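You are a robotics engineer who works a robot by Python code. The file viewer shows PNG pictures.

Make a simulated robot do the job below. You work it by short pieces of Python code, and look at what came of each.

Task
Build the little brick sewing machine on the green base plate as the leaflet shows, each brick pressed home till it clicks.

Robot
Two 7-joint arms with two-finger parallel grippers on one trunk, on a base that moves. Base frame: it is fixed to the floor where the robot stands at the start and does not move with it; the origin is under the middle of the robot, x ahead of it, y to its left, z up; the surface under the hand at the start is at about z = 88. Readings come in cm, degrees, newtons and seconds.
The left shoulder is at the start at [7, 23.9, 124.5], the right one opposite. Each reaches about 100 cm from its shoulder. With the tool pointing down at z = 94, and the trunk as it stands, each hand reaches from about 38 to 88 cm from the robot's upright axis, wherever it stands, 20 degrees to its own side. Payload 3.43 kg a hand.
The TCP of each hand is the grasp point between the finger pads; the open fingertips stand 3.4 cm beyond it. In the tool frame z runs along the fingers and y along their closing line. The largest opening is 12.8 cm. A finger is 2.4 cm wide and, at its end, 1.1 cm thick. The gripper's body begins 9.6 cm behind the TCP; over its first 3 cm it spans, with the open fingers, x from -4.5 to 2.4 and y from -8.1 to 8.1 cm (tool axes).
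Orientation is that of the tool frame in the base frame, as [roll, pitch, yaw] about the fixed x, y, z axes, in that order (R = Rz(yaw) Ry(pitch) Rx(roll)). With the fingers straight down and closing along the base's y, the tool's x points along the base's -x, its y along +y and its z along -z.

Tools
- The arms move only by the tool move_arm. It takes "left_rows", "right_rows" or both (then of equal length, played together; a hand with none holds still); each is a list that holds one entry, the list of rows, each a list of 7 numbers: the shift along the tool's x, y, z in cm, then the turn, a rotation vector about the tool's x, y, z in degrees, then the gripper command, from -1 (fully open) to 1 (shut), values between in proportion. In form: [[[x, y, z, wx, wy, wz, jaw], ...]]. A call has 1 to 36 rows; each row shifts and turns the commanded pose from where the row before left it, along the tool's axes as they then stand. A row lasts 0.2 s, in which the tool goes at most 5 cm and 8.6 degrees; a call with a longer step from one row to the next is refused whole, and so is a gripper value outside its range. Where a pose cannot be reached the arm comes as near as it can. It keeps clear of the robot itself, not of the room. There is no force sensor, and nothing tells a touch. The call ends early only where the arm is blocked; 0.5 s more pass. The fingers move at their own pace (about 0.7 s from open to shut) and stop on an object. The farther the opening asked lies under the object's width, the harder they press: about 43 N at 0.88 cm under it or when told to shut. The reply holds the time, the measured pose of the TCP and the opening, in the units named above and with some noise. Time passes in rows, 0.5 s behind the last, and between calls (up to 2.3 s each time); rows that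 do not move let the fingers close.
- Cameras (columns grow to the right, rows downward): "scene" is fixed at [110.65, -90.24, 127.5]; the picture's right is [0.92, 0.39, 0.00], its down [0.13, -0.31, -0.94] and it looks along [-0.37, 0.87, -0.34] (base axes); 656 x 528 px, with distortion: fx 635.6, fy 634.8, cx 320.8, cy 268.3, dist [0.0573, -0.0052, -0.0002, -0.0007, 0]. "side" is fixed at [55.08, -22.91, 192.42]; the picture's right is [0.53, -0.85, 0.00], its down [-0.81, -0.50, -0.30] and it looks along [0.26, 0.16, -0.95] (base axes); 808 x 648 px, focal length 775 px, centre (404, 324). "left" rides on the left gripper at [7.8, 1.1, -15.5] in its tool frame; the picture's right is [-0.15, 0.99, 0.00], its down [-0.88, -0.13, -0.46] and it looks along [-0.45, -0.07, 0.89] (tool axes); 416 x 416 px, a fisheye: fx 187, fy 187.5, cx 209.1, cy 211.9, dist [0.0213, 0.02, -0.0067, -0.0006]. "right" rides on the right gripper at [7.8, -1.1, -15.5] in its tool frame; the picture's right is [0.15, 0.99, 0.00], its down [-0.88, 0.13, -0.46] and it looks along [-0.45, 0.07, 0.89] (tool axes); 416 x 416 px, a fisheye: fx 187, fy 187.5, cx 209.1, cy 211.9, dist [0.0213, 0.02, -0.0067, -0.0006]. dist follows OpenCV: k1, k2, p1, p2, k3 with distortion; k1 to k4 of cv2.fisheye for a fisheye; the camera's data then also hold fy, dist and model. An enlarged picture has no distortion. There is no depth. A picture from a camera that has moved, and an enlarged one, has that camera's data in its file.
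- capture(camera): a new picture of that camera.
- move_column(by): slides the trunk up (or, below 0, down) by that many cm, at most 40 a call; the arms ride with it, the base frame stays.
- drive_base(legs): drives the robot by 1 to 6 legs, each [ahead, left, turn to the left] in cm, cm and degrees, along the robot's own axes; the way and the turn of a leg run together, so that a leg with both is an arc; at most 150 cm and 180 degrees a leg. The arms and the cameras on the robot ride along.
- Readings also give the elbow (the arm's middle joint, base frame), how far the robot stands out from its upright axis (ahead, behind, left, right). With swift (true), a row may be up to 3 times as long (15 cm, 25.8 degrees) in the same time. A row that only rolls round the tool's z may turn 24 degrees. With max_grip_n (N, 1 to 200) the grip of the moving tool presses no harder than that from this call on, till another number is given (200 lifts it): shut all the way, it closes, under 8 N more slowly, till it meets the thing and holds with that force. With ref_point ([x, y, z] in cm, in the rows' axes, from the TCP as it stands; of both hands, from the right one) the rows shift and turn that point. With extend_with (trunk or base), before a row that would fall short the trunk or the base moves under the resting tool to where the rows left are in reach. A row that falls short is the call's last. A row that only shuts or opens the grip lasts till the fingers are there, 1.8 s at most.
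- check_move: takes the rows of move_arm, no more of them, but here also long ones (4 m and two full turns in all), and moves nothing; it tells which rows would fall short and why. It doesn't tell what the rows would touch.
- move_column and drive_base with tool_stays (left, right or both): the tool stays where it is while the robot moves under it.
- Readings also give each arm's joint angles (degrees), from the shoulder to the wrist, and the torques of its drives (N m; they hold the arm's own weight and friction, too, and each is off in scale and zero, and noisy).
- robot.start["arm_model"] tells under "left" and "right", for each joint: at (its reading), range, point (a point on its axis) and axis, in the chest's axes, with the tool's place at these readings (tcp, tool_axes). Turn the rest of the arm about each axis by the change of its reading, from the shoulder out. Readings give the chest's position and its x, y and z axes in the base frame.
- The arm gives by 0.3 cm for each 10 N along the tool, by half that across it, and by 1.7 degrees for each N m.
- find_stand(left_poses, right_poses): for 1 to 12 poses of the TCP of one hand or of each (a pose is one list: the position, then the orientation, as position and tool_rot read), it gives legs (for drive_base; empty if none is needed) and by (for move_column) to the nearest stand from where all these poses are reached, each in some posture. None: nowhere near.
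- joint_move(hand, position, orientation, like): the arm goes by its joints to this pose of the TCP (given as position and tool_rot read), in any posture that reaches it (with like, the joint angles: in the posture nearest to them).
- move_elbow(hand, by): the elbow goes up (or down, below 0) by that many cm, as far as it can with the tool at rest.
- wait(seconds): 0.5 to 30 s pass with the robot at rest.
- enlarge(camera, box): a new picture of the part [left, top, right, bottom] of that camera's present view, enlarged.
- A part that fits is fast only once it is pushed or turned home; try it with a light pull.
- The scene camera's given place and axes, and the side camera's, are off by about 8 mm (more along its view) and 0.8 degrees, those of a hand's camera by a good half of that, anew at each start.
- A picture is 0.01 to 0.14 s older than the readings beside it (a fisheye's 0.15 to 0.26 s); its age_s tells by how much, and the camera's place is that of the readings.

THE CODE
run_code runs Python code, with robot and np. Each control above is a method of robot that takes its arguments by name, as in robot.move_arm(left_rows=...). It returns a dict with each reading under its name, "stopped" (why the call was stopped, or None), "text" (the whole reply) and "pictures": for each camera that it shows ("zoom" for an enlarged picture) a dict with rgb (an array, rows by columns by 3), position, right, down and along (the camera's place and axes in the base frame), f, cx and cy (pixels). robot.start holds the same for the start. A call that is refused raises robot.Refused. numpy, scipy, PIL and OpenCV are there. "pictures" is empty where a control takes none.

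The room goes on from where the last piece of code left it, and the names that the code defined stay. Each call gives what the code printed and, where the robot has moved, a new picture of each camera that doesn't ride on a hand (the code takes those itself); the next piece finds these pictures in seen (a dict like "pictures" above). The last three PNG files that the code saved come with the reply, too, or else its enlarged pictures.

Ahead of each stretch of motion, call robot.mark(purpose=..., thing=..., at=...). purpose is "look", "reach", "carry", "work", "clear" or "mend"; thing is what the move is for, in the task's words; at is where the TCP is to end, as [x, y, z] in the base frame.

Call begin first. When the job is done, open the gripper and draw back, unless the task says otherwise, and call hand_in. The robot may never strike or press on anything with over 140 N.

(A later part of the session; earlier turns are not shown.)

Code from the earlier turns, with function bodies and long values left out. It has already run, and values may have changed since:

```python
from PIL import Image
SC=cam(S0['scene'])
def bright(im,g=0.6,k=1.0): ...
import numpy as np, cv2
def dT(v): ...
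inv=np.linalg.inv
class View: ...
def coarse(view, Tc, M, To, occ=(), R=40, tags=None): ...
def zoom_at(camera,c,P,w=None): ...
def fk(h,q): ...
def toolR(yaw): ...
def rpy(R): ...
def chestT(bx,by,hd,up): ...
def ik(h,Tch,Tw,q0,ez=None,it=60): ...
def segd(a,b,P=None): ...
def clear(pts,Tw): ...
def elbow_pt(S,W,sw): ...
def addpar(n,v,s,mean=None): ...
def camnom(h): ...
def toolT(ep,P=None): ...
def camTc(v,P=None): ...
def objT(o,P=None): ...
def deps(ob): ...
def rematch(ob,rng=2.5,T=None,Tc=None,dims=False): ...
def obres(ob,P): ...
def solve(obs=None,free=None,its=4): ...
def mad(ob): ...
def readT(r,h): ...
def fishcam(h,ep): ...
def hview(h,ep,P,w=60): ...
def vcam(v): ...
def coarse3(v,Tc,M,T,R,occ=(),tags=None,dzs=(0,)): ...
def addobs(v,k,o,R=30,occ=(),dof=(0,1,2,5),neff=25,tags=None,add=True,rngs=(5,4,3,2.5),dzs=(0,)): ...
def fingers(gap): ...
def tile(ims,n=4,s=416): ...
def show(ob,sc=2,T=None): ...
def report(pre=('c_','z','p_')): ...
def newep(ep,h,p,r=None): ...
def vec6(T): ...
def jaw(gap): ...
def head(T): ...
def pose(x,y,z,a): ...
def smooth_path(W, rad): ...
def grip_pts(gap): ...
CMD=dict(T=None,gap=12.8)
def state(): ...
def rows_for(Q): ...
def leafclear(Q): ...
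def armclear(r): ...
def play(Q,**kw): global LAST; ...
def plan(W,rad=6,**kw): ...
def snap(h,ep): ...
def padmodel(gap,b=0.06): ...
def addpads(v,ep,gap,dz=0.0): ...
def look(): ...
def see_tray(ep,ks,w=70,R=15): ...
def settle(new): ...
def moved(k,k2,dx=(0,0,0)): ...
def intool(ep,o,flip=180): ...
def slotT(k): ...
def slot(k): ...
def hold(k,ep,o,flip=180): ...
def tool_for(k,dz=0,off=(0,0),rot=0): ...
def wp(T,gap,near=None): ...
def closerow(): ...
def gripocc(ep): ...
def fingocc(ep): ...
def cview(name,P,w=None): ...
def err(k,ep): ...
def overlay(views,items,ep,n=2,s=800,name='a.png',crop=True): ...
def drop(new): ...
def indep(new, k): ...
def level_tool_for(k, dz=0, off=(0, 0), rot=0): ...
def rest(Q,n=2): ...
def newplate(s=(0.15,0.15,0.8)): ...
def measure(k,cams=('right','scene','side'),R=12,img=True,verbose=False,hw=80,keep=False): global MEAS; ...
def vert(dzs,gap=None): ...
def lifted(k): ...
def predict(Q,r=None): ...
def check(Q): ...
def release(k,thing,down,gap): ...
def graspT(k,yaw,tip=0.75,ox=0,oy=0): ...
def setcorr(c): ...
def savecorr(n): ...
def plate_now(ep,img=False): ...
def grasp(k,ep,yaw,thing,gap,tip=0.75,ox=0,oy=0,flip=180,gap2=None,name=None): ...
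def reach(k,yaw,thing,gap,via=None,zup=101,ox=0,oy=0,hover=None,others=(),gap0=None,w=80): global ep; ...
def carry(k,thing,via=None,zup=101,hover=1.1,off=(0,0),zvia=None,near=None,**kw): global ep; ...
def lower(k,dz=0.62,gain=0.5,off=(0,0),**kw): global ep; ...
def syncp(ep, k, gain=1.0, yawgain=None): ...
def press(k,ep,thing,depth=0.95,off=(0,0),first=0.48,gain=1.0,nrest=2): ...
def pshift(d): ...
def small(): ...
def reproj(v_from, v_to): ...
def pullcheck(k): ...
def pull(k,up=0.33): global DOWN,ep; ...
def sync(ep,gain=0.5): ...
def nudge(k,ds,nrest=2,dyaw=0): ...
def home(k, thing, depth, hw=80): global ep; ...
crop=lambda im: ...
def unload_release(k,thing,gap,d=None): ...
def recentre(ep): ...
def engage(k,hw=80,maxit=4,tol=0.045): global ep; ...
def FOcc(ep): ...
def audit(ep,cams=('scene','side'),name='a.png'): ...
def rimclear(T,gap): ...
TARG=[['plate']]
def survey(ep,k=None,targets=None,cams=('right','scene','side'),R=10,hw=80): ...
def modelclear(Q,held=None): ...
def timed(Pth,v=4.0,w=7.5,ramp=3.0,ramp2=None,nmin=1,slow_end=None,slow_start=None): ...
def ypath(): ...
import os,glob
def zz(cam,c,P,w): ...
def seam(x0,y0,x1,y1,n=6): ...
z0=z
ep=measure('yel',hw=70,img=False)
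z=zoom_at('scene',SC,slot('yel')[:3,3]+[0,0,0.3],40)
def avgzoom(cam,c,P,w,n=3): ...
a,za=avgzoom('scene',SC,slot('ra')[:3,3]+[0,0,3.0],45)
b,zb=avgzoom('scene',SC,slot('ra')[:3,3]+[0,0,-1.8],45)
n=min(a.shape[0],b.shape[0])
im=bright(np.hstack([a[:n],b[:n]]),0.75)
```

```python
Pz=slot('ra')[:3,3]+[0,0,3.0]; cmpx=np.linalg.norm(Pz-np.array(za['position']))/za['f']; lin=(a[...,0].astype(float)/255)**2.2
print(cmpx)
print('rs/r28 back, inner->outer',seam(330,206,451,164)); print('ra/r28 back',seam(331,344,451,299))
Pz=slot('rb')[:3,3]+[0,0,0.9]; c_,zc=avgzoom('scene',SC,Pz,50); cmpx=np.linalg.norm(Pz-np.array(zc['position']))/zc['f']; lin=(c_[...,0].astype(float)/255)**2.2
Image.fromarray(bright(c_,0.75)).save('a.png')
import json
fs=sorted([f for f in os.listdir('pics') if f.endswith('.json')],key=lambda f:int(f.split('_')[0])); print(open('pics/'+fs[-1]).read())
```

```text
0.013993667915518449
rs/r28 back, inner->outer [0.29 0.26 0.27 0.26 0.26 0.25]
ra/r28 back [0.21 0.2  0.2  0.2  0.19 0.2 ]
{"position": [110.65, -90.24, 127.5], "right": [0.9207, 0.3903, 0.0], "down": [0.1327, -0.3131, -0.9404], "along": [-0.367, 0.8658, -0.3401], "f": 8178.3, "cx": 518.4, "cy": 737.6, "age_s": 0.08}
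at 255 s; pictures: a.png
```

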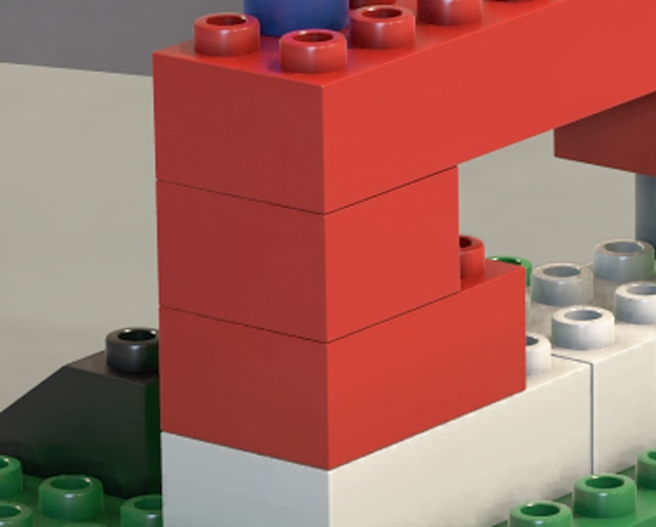

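```python
r=unload_release('yel','yellow round plate',4.6,d=0.42)
s=state()
Q=rest(plan([[s[0]+0.4,s[1],106.5,s[3],5.5],[72,3,111,s[3],10]],rad=3,ramp=2.5,ramp2=4,slow_start=(1.5,1.2),v=4),2); print(np.round(Q,1)); mc=modelclear(Q); print(mc)
if check(Q):
    robot.mark(purpose='clear',thing='yellow round plate',at=[72,3,111]); r=play(Q)
    ep=look(); TARG[0]=None; plate_now(ep); au=audit(ep)
```

```text
rows 3 t 255.7 stopped None | pos [62.57, 15.43, 101.6] rot [-179.9, 0.2, 110.4] off [-0.19  0.1  -0.05] gap 4.56 
   q [76.2, 23.2, -94.2, 93.5, -103.6, 81.5, -2.7] elbow [69.2, -17.5, 131.33] armclear 15.5 chest z 141.21 tau [25.45, -1.17, 9.77, 1.19, -0.13, 0.04, 0.18]
[[ 62.8  15.3 101.8 110.8   4.6]
 [ 62.8  15.3 102.5 110.8   4.8]
 [ 62.9  15.3 103.6 110.8   5. ]
 [ 63.2  15.1 105.1 110.8   5.3]
 [ 64.1  14.  106.8 110.8   6. ]
 [ 66.   11.4 107.9 110.8   6.9]
 [ 68.    8.6 109.  110.8   8. ]
 [ 69.9   5.9 109.9 110.8   8.9]
 [ 71.3   4.  110.6 110.8   9.6]
 [ 71.9   3.1 110.9 110.8   9.9]
 [ 72.    3.  111.  110.8  10. ]
 [ 72.    3.  111.  110.8  10. ]
 [ 72.    3.  111.  110.8  10. ]]
[ 1.6  1.6  2.1  3.1  4.6  6.5  9.3 12.3 14.5 15.4 15.5 15.5 15.5]
rows 13 hand-leaflet 8.0 arm axis-leaflet 15.6 pred q [ 83.  42. -91. 101. -96.  86. -15.] elbow [ 72. -31. 137.] | every row is in reach
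rows 13 t 258.3 stopped None | pos [71.84, 2.97, 110.92] rot [180.0, 0.1, 110.5] off [-0.16 -0.03 -0.08] gap 9.94 
   q [82.8, 42.4, -89.5, 102.8, -96.5, 86.9, -14.1] elbow [71.88, -30.85, 137.09] armclear 22.9 chest z 141.22 tau [24.22, -0.84, 8.93, -0.15, -0.28, 0.29, 0.26]
plate [  62.95   19.55 -104.22] [('sc', 'plate', 0.44), ('sc', 'w2', 0.47), ('sc', 'r23', 0.29), ('sc', 'rb', 0.41), ('sc', 'r28', 0.58), ('sc', 'rs', 0.62), ('sc', 'bs', 0.48), ('sc', 'yel', 0.53), ('si', 'plate', 0.37), ('si', 'w1', 0.83), ('si', 'w2', 1.2), ('si', 'r23', 0.86), ('si', 'rb', 0.82), ('si', 'r28', 0.91), ('si', 'rs', 0.61), ('si', 'bs', 0.4), ('si', 'yel', 1.22)]
plate [ 0.01  0.01  0.    0.   -0.02 -0.01] n 4176 mad 0.31
w1 [ 0.01  0.02  0.02  0.26 -0.17 -0.07] n 303 mad 0.29
w2 [ 0.02  0.03  0.02  0.15 -0.06 -0.03] n 496 mad 0.26
g1 [ 0.07  0.02  0.02 -0.    0.02  0.01] n 54 mad 0.28
g2 [-0.01  0.01  0.    0.01  0.01  0.01] n 10 mad 0.01
r23 [-0.01  0.01  0.    0.19  0.34 -0.47] n 294 mad 0.23
ra [ 0.05  0.01  0.02  0.22 -0.01  0.49] n 145 mad 0.15
rb [-0.    0.01  0.04  0.02  0.69 -0.04] n 226 mad 0.2
r28 [-0.    0.    0.    1.21 -0.11 -0.03] n 1849 mad 0.39
blue [-0.   -0.04  0.03 -0.    0.02  0.01] n 75 mad 0.53
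rs [ 0.01  0.05  0.01 -0.67 -0.21  0.01] n 502 mad 0.27
bs [-0.01 -0.    0.   -0.02 -0.09 -0.14] n 401 mad 0.29
yel [-0.05 -0.03 -0.    0.01  0.01  0.01] n 243 mad 0.43
at 258 s; pictures: scene, side, a.png
```

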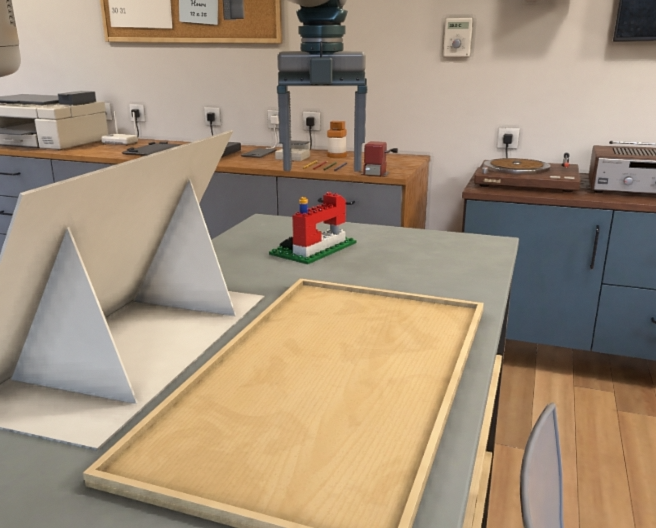

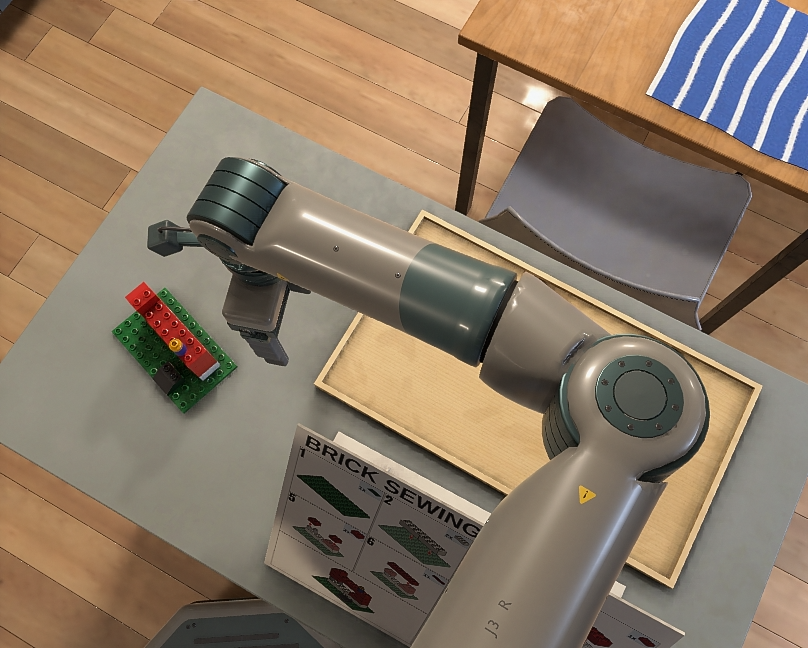

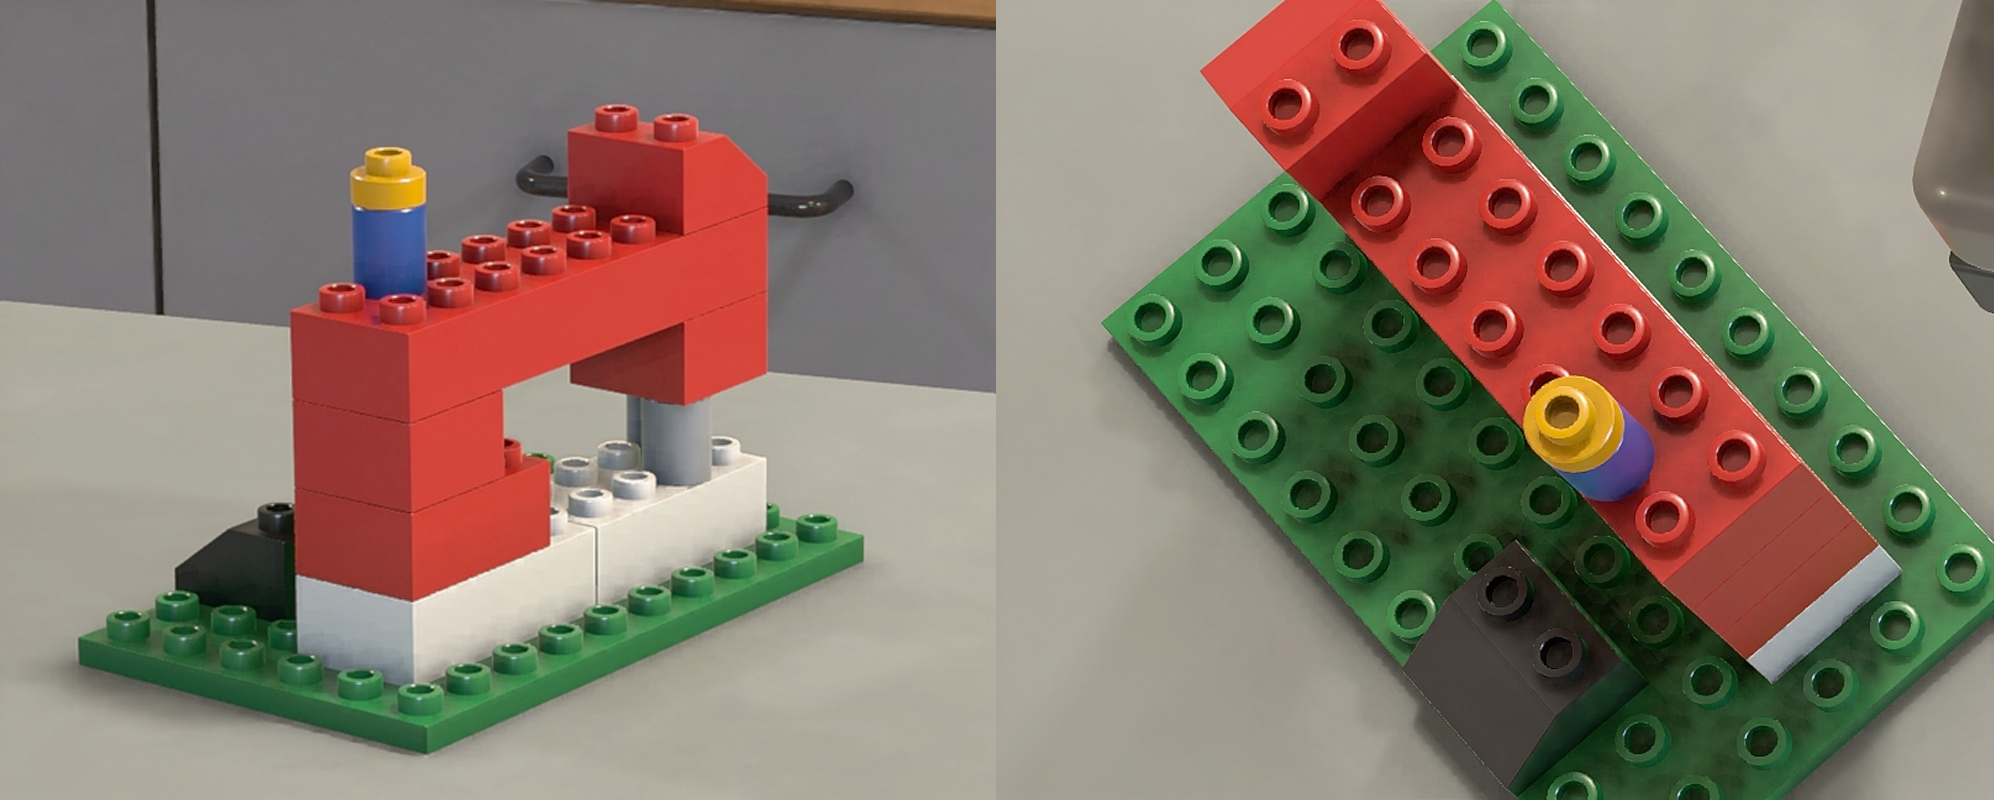

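```python
P=slot('r28')[:3,3]+[0,0,-1.5]
va=hview('right',ep,P,110)
snap('left','Lend'); vl=hview('left','Lend',P,90)
z=zoom_at('scene',SC,slot('yel')[:3,3]+[0,0,-0.5],40)
im=np.hstack([cv2.resize(bright(x,0.75),(int(640*x.shape[1]/x.shape[0]),640),interpolation=cv2.INTER_CUBIC) for x in (va.rgb,vl.rgb,z['rgb'])]); Image.fromarray(im).save('a.png')
```

```text
at 258 s; pictures: none, as the robot has not moved
```

View /workdir/runs/start0/leaf_right.png

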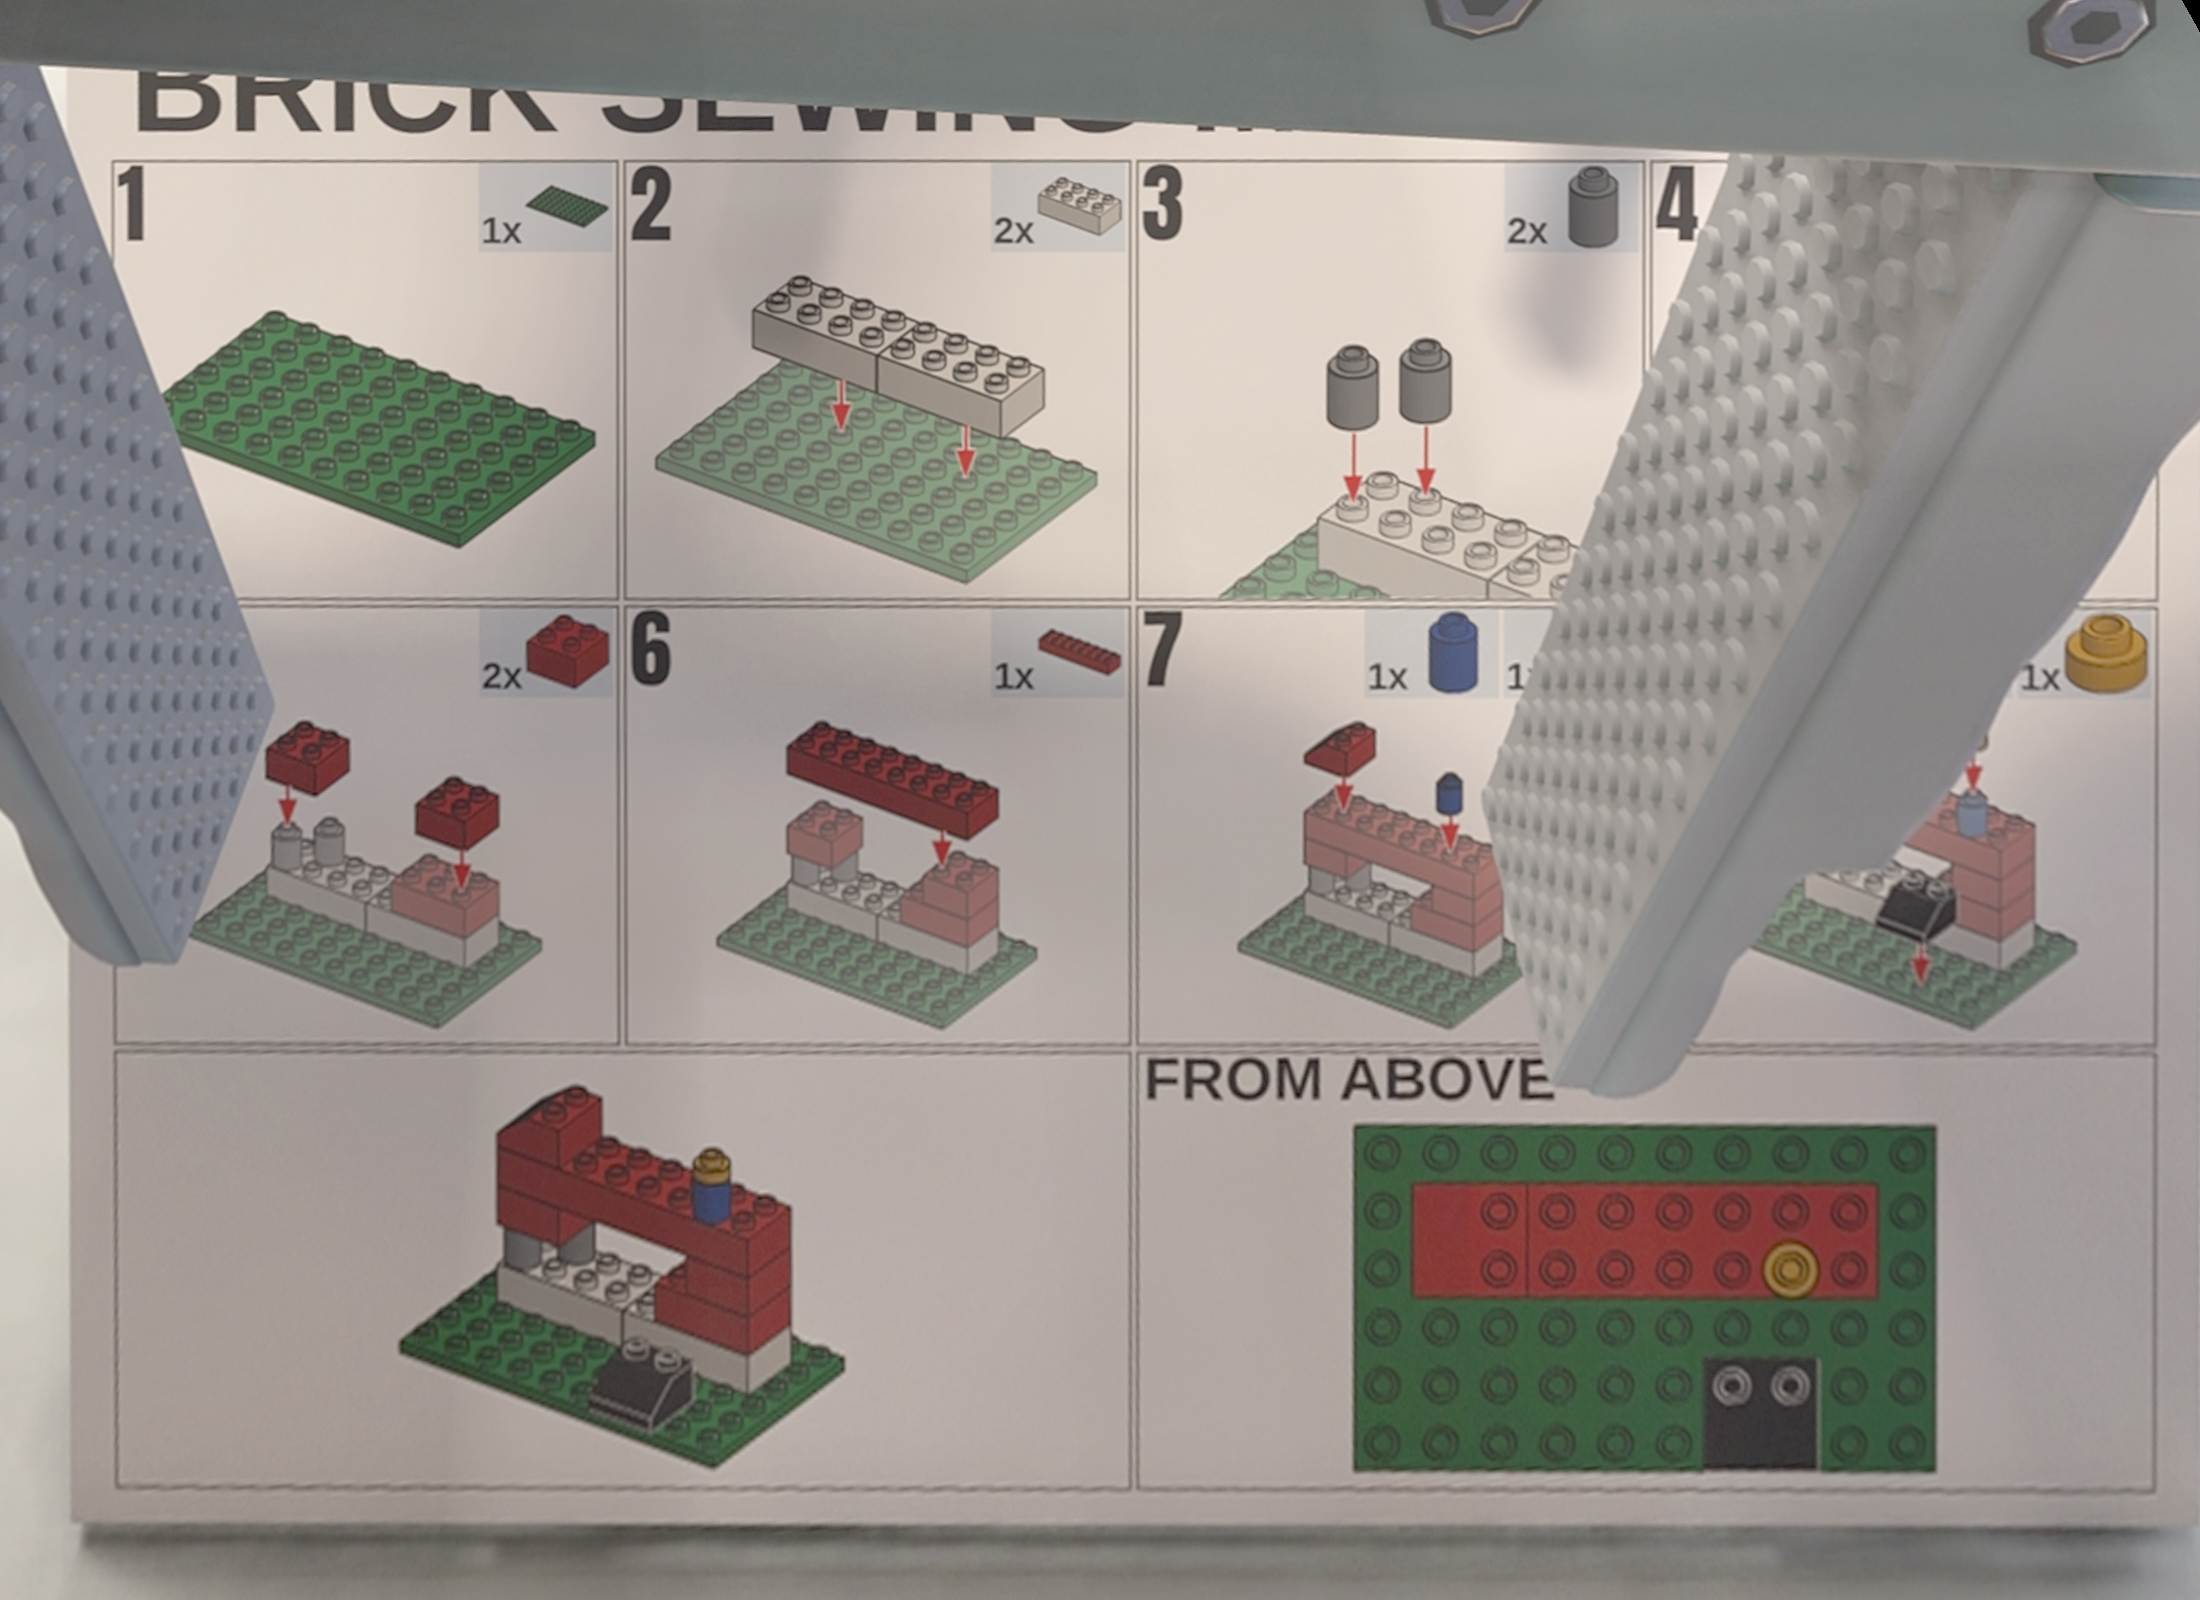

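View /workdir/runs/start0/leaf_side.png

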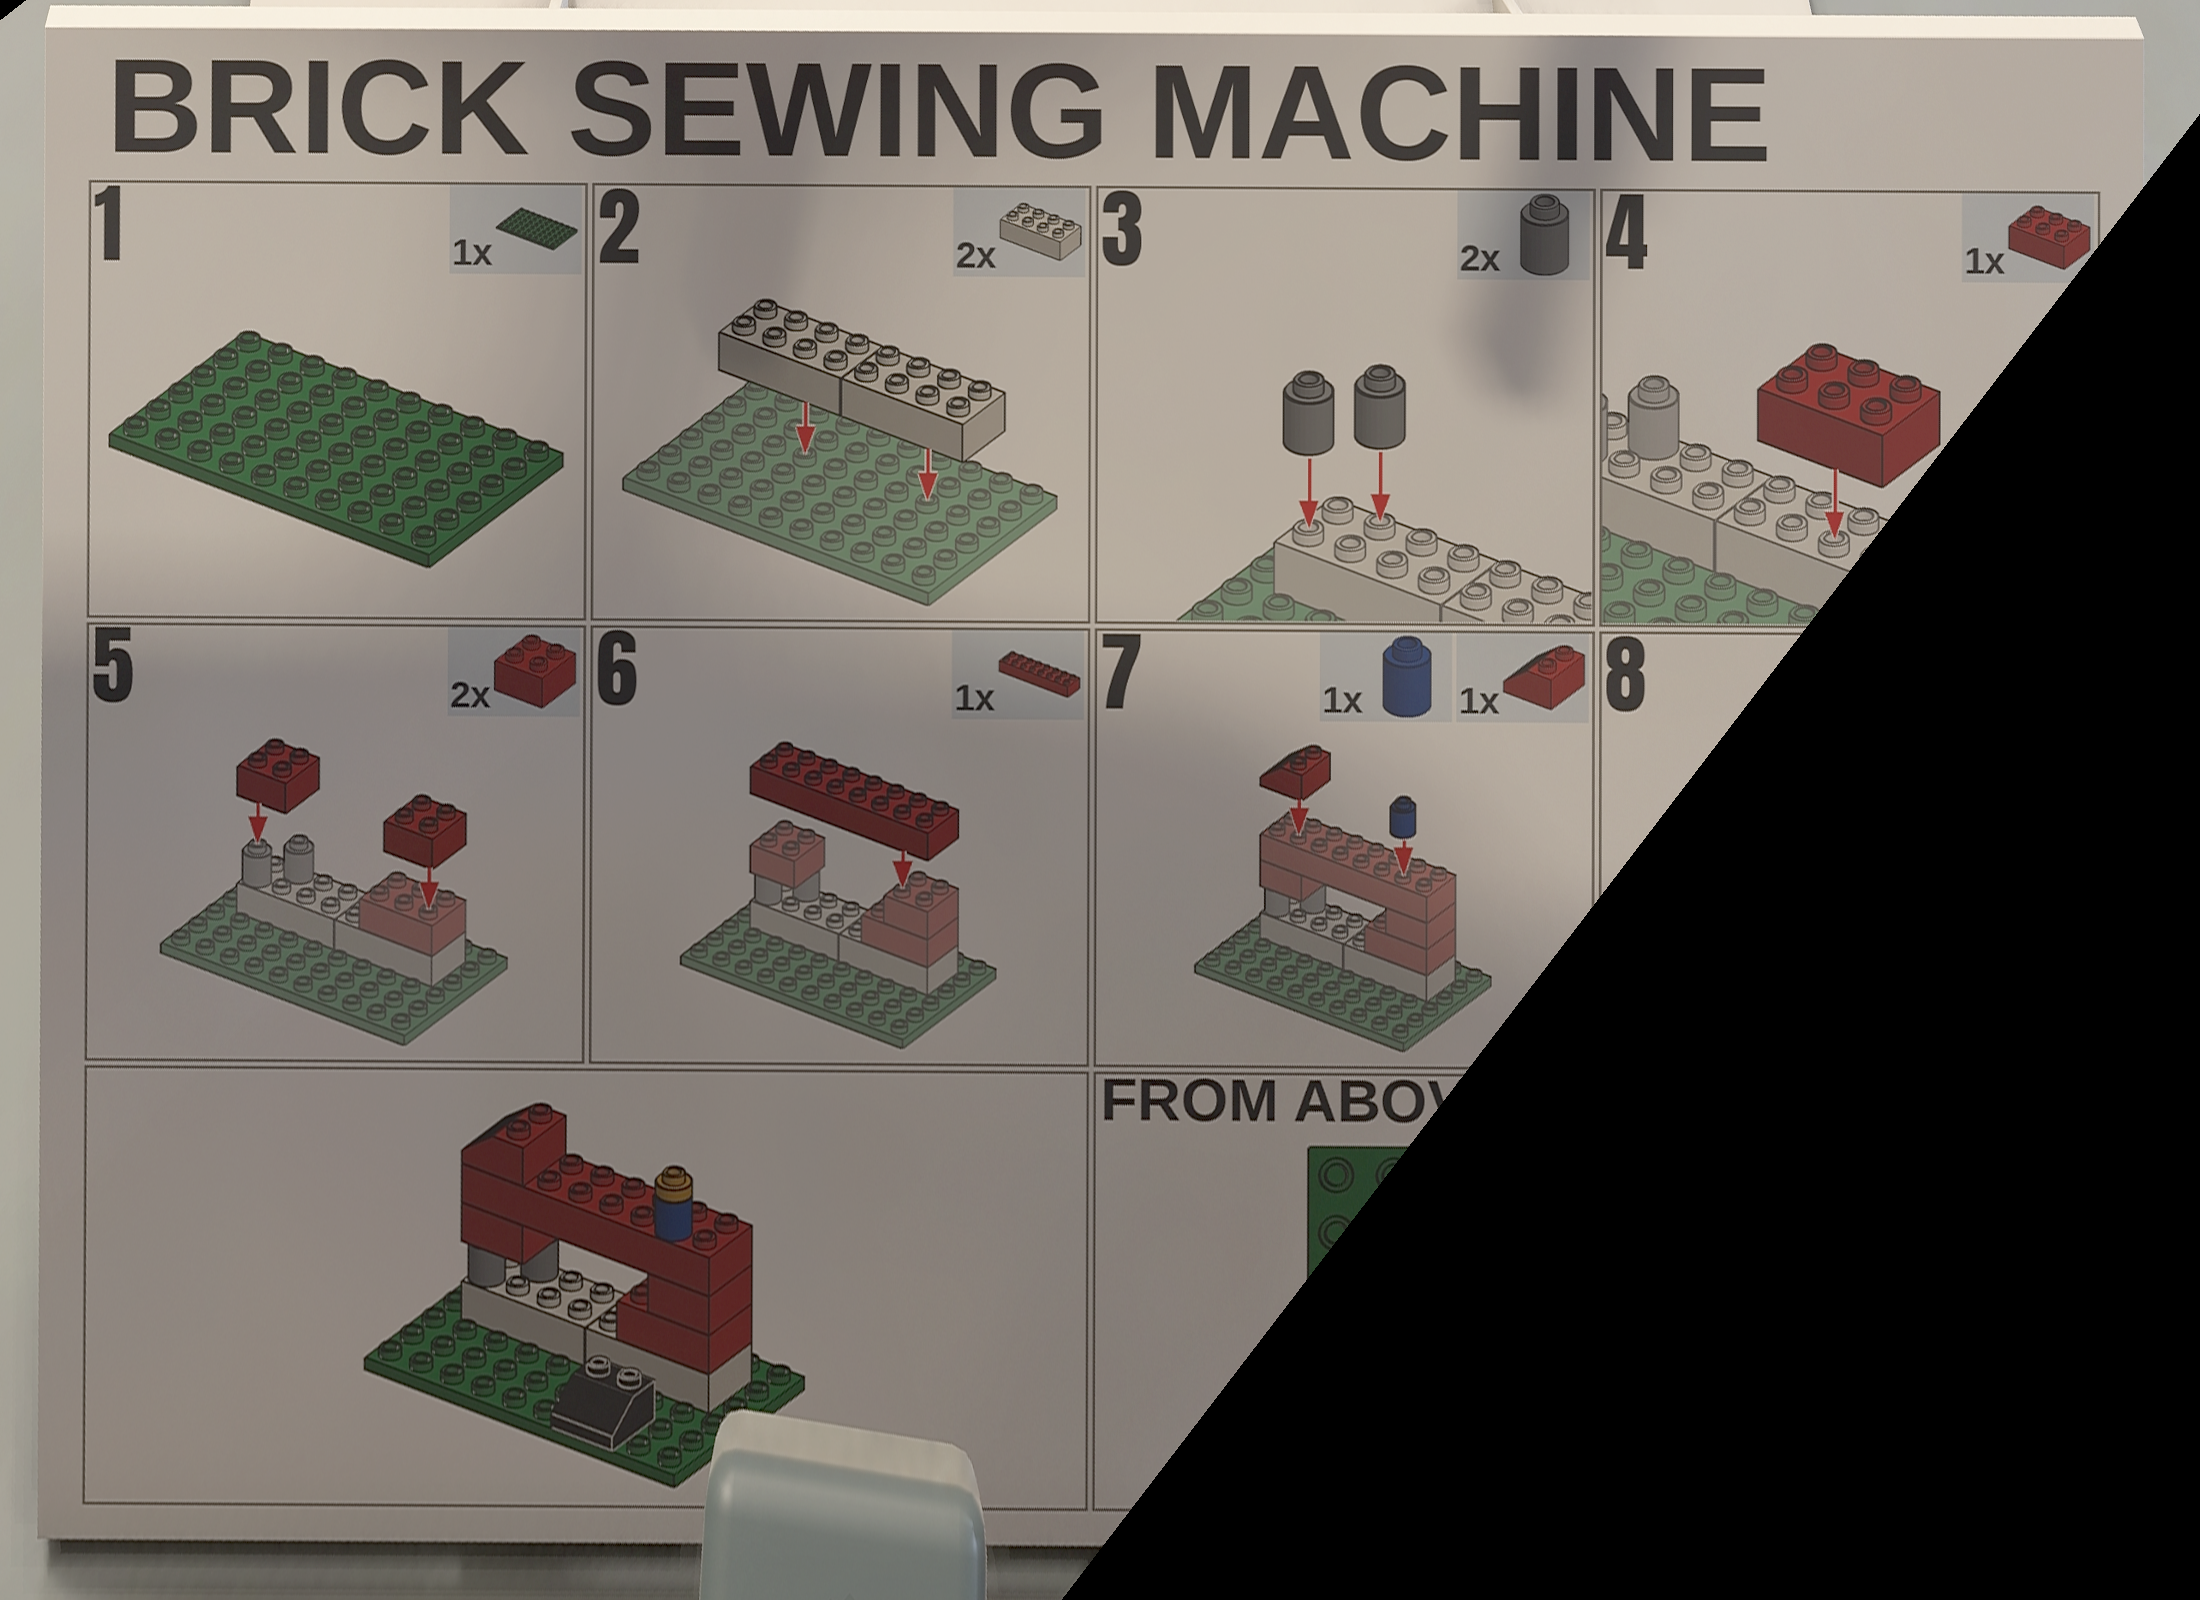

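View /workdir/runs/start0/a.png

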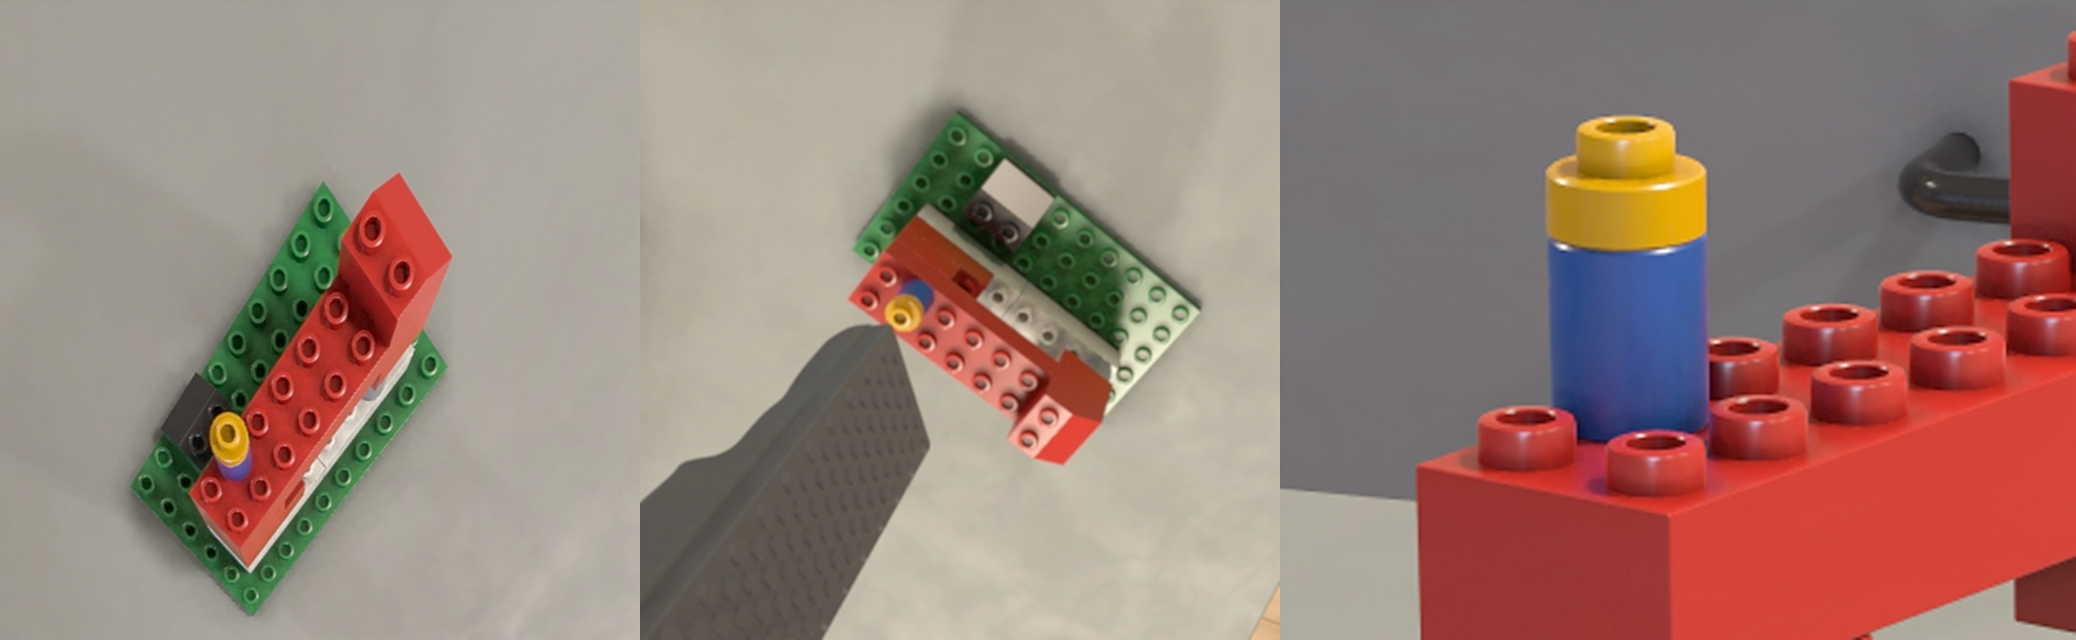

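Request:
hand_in()

```text
Handed in.
```

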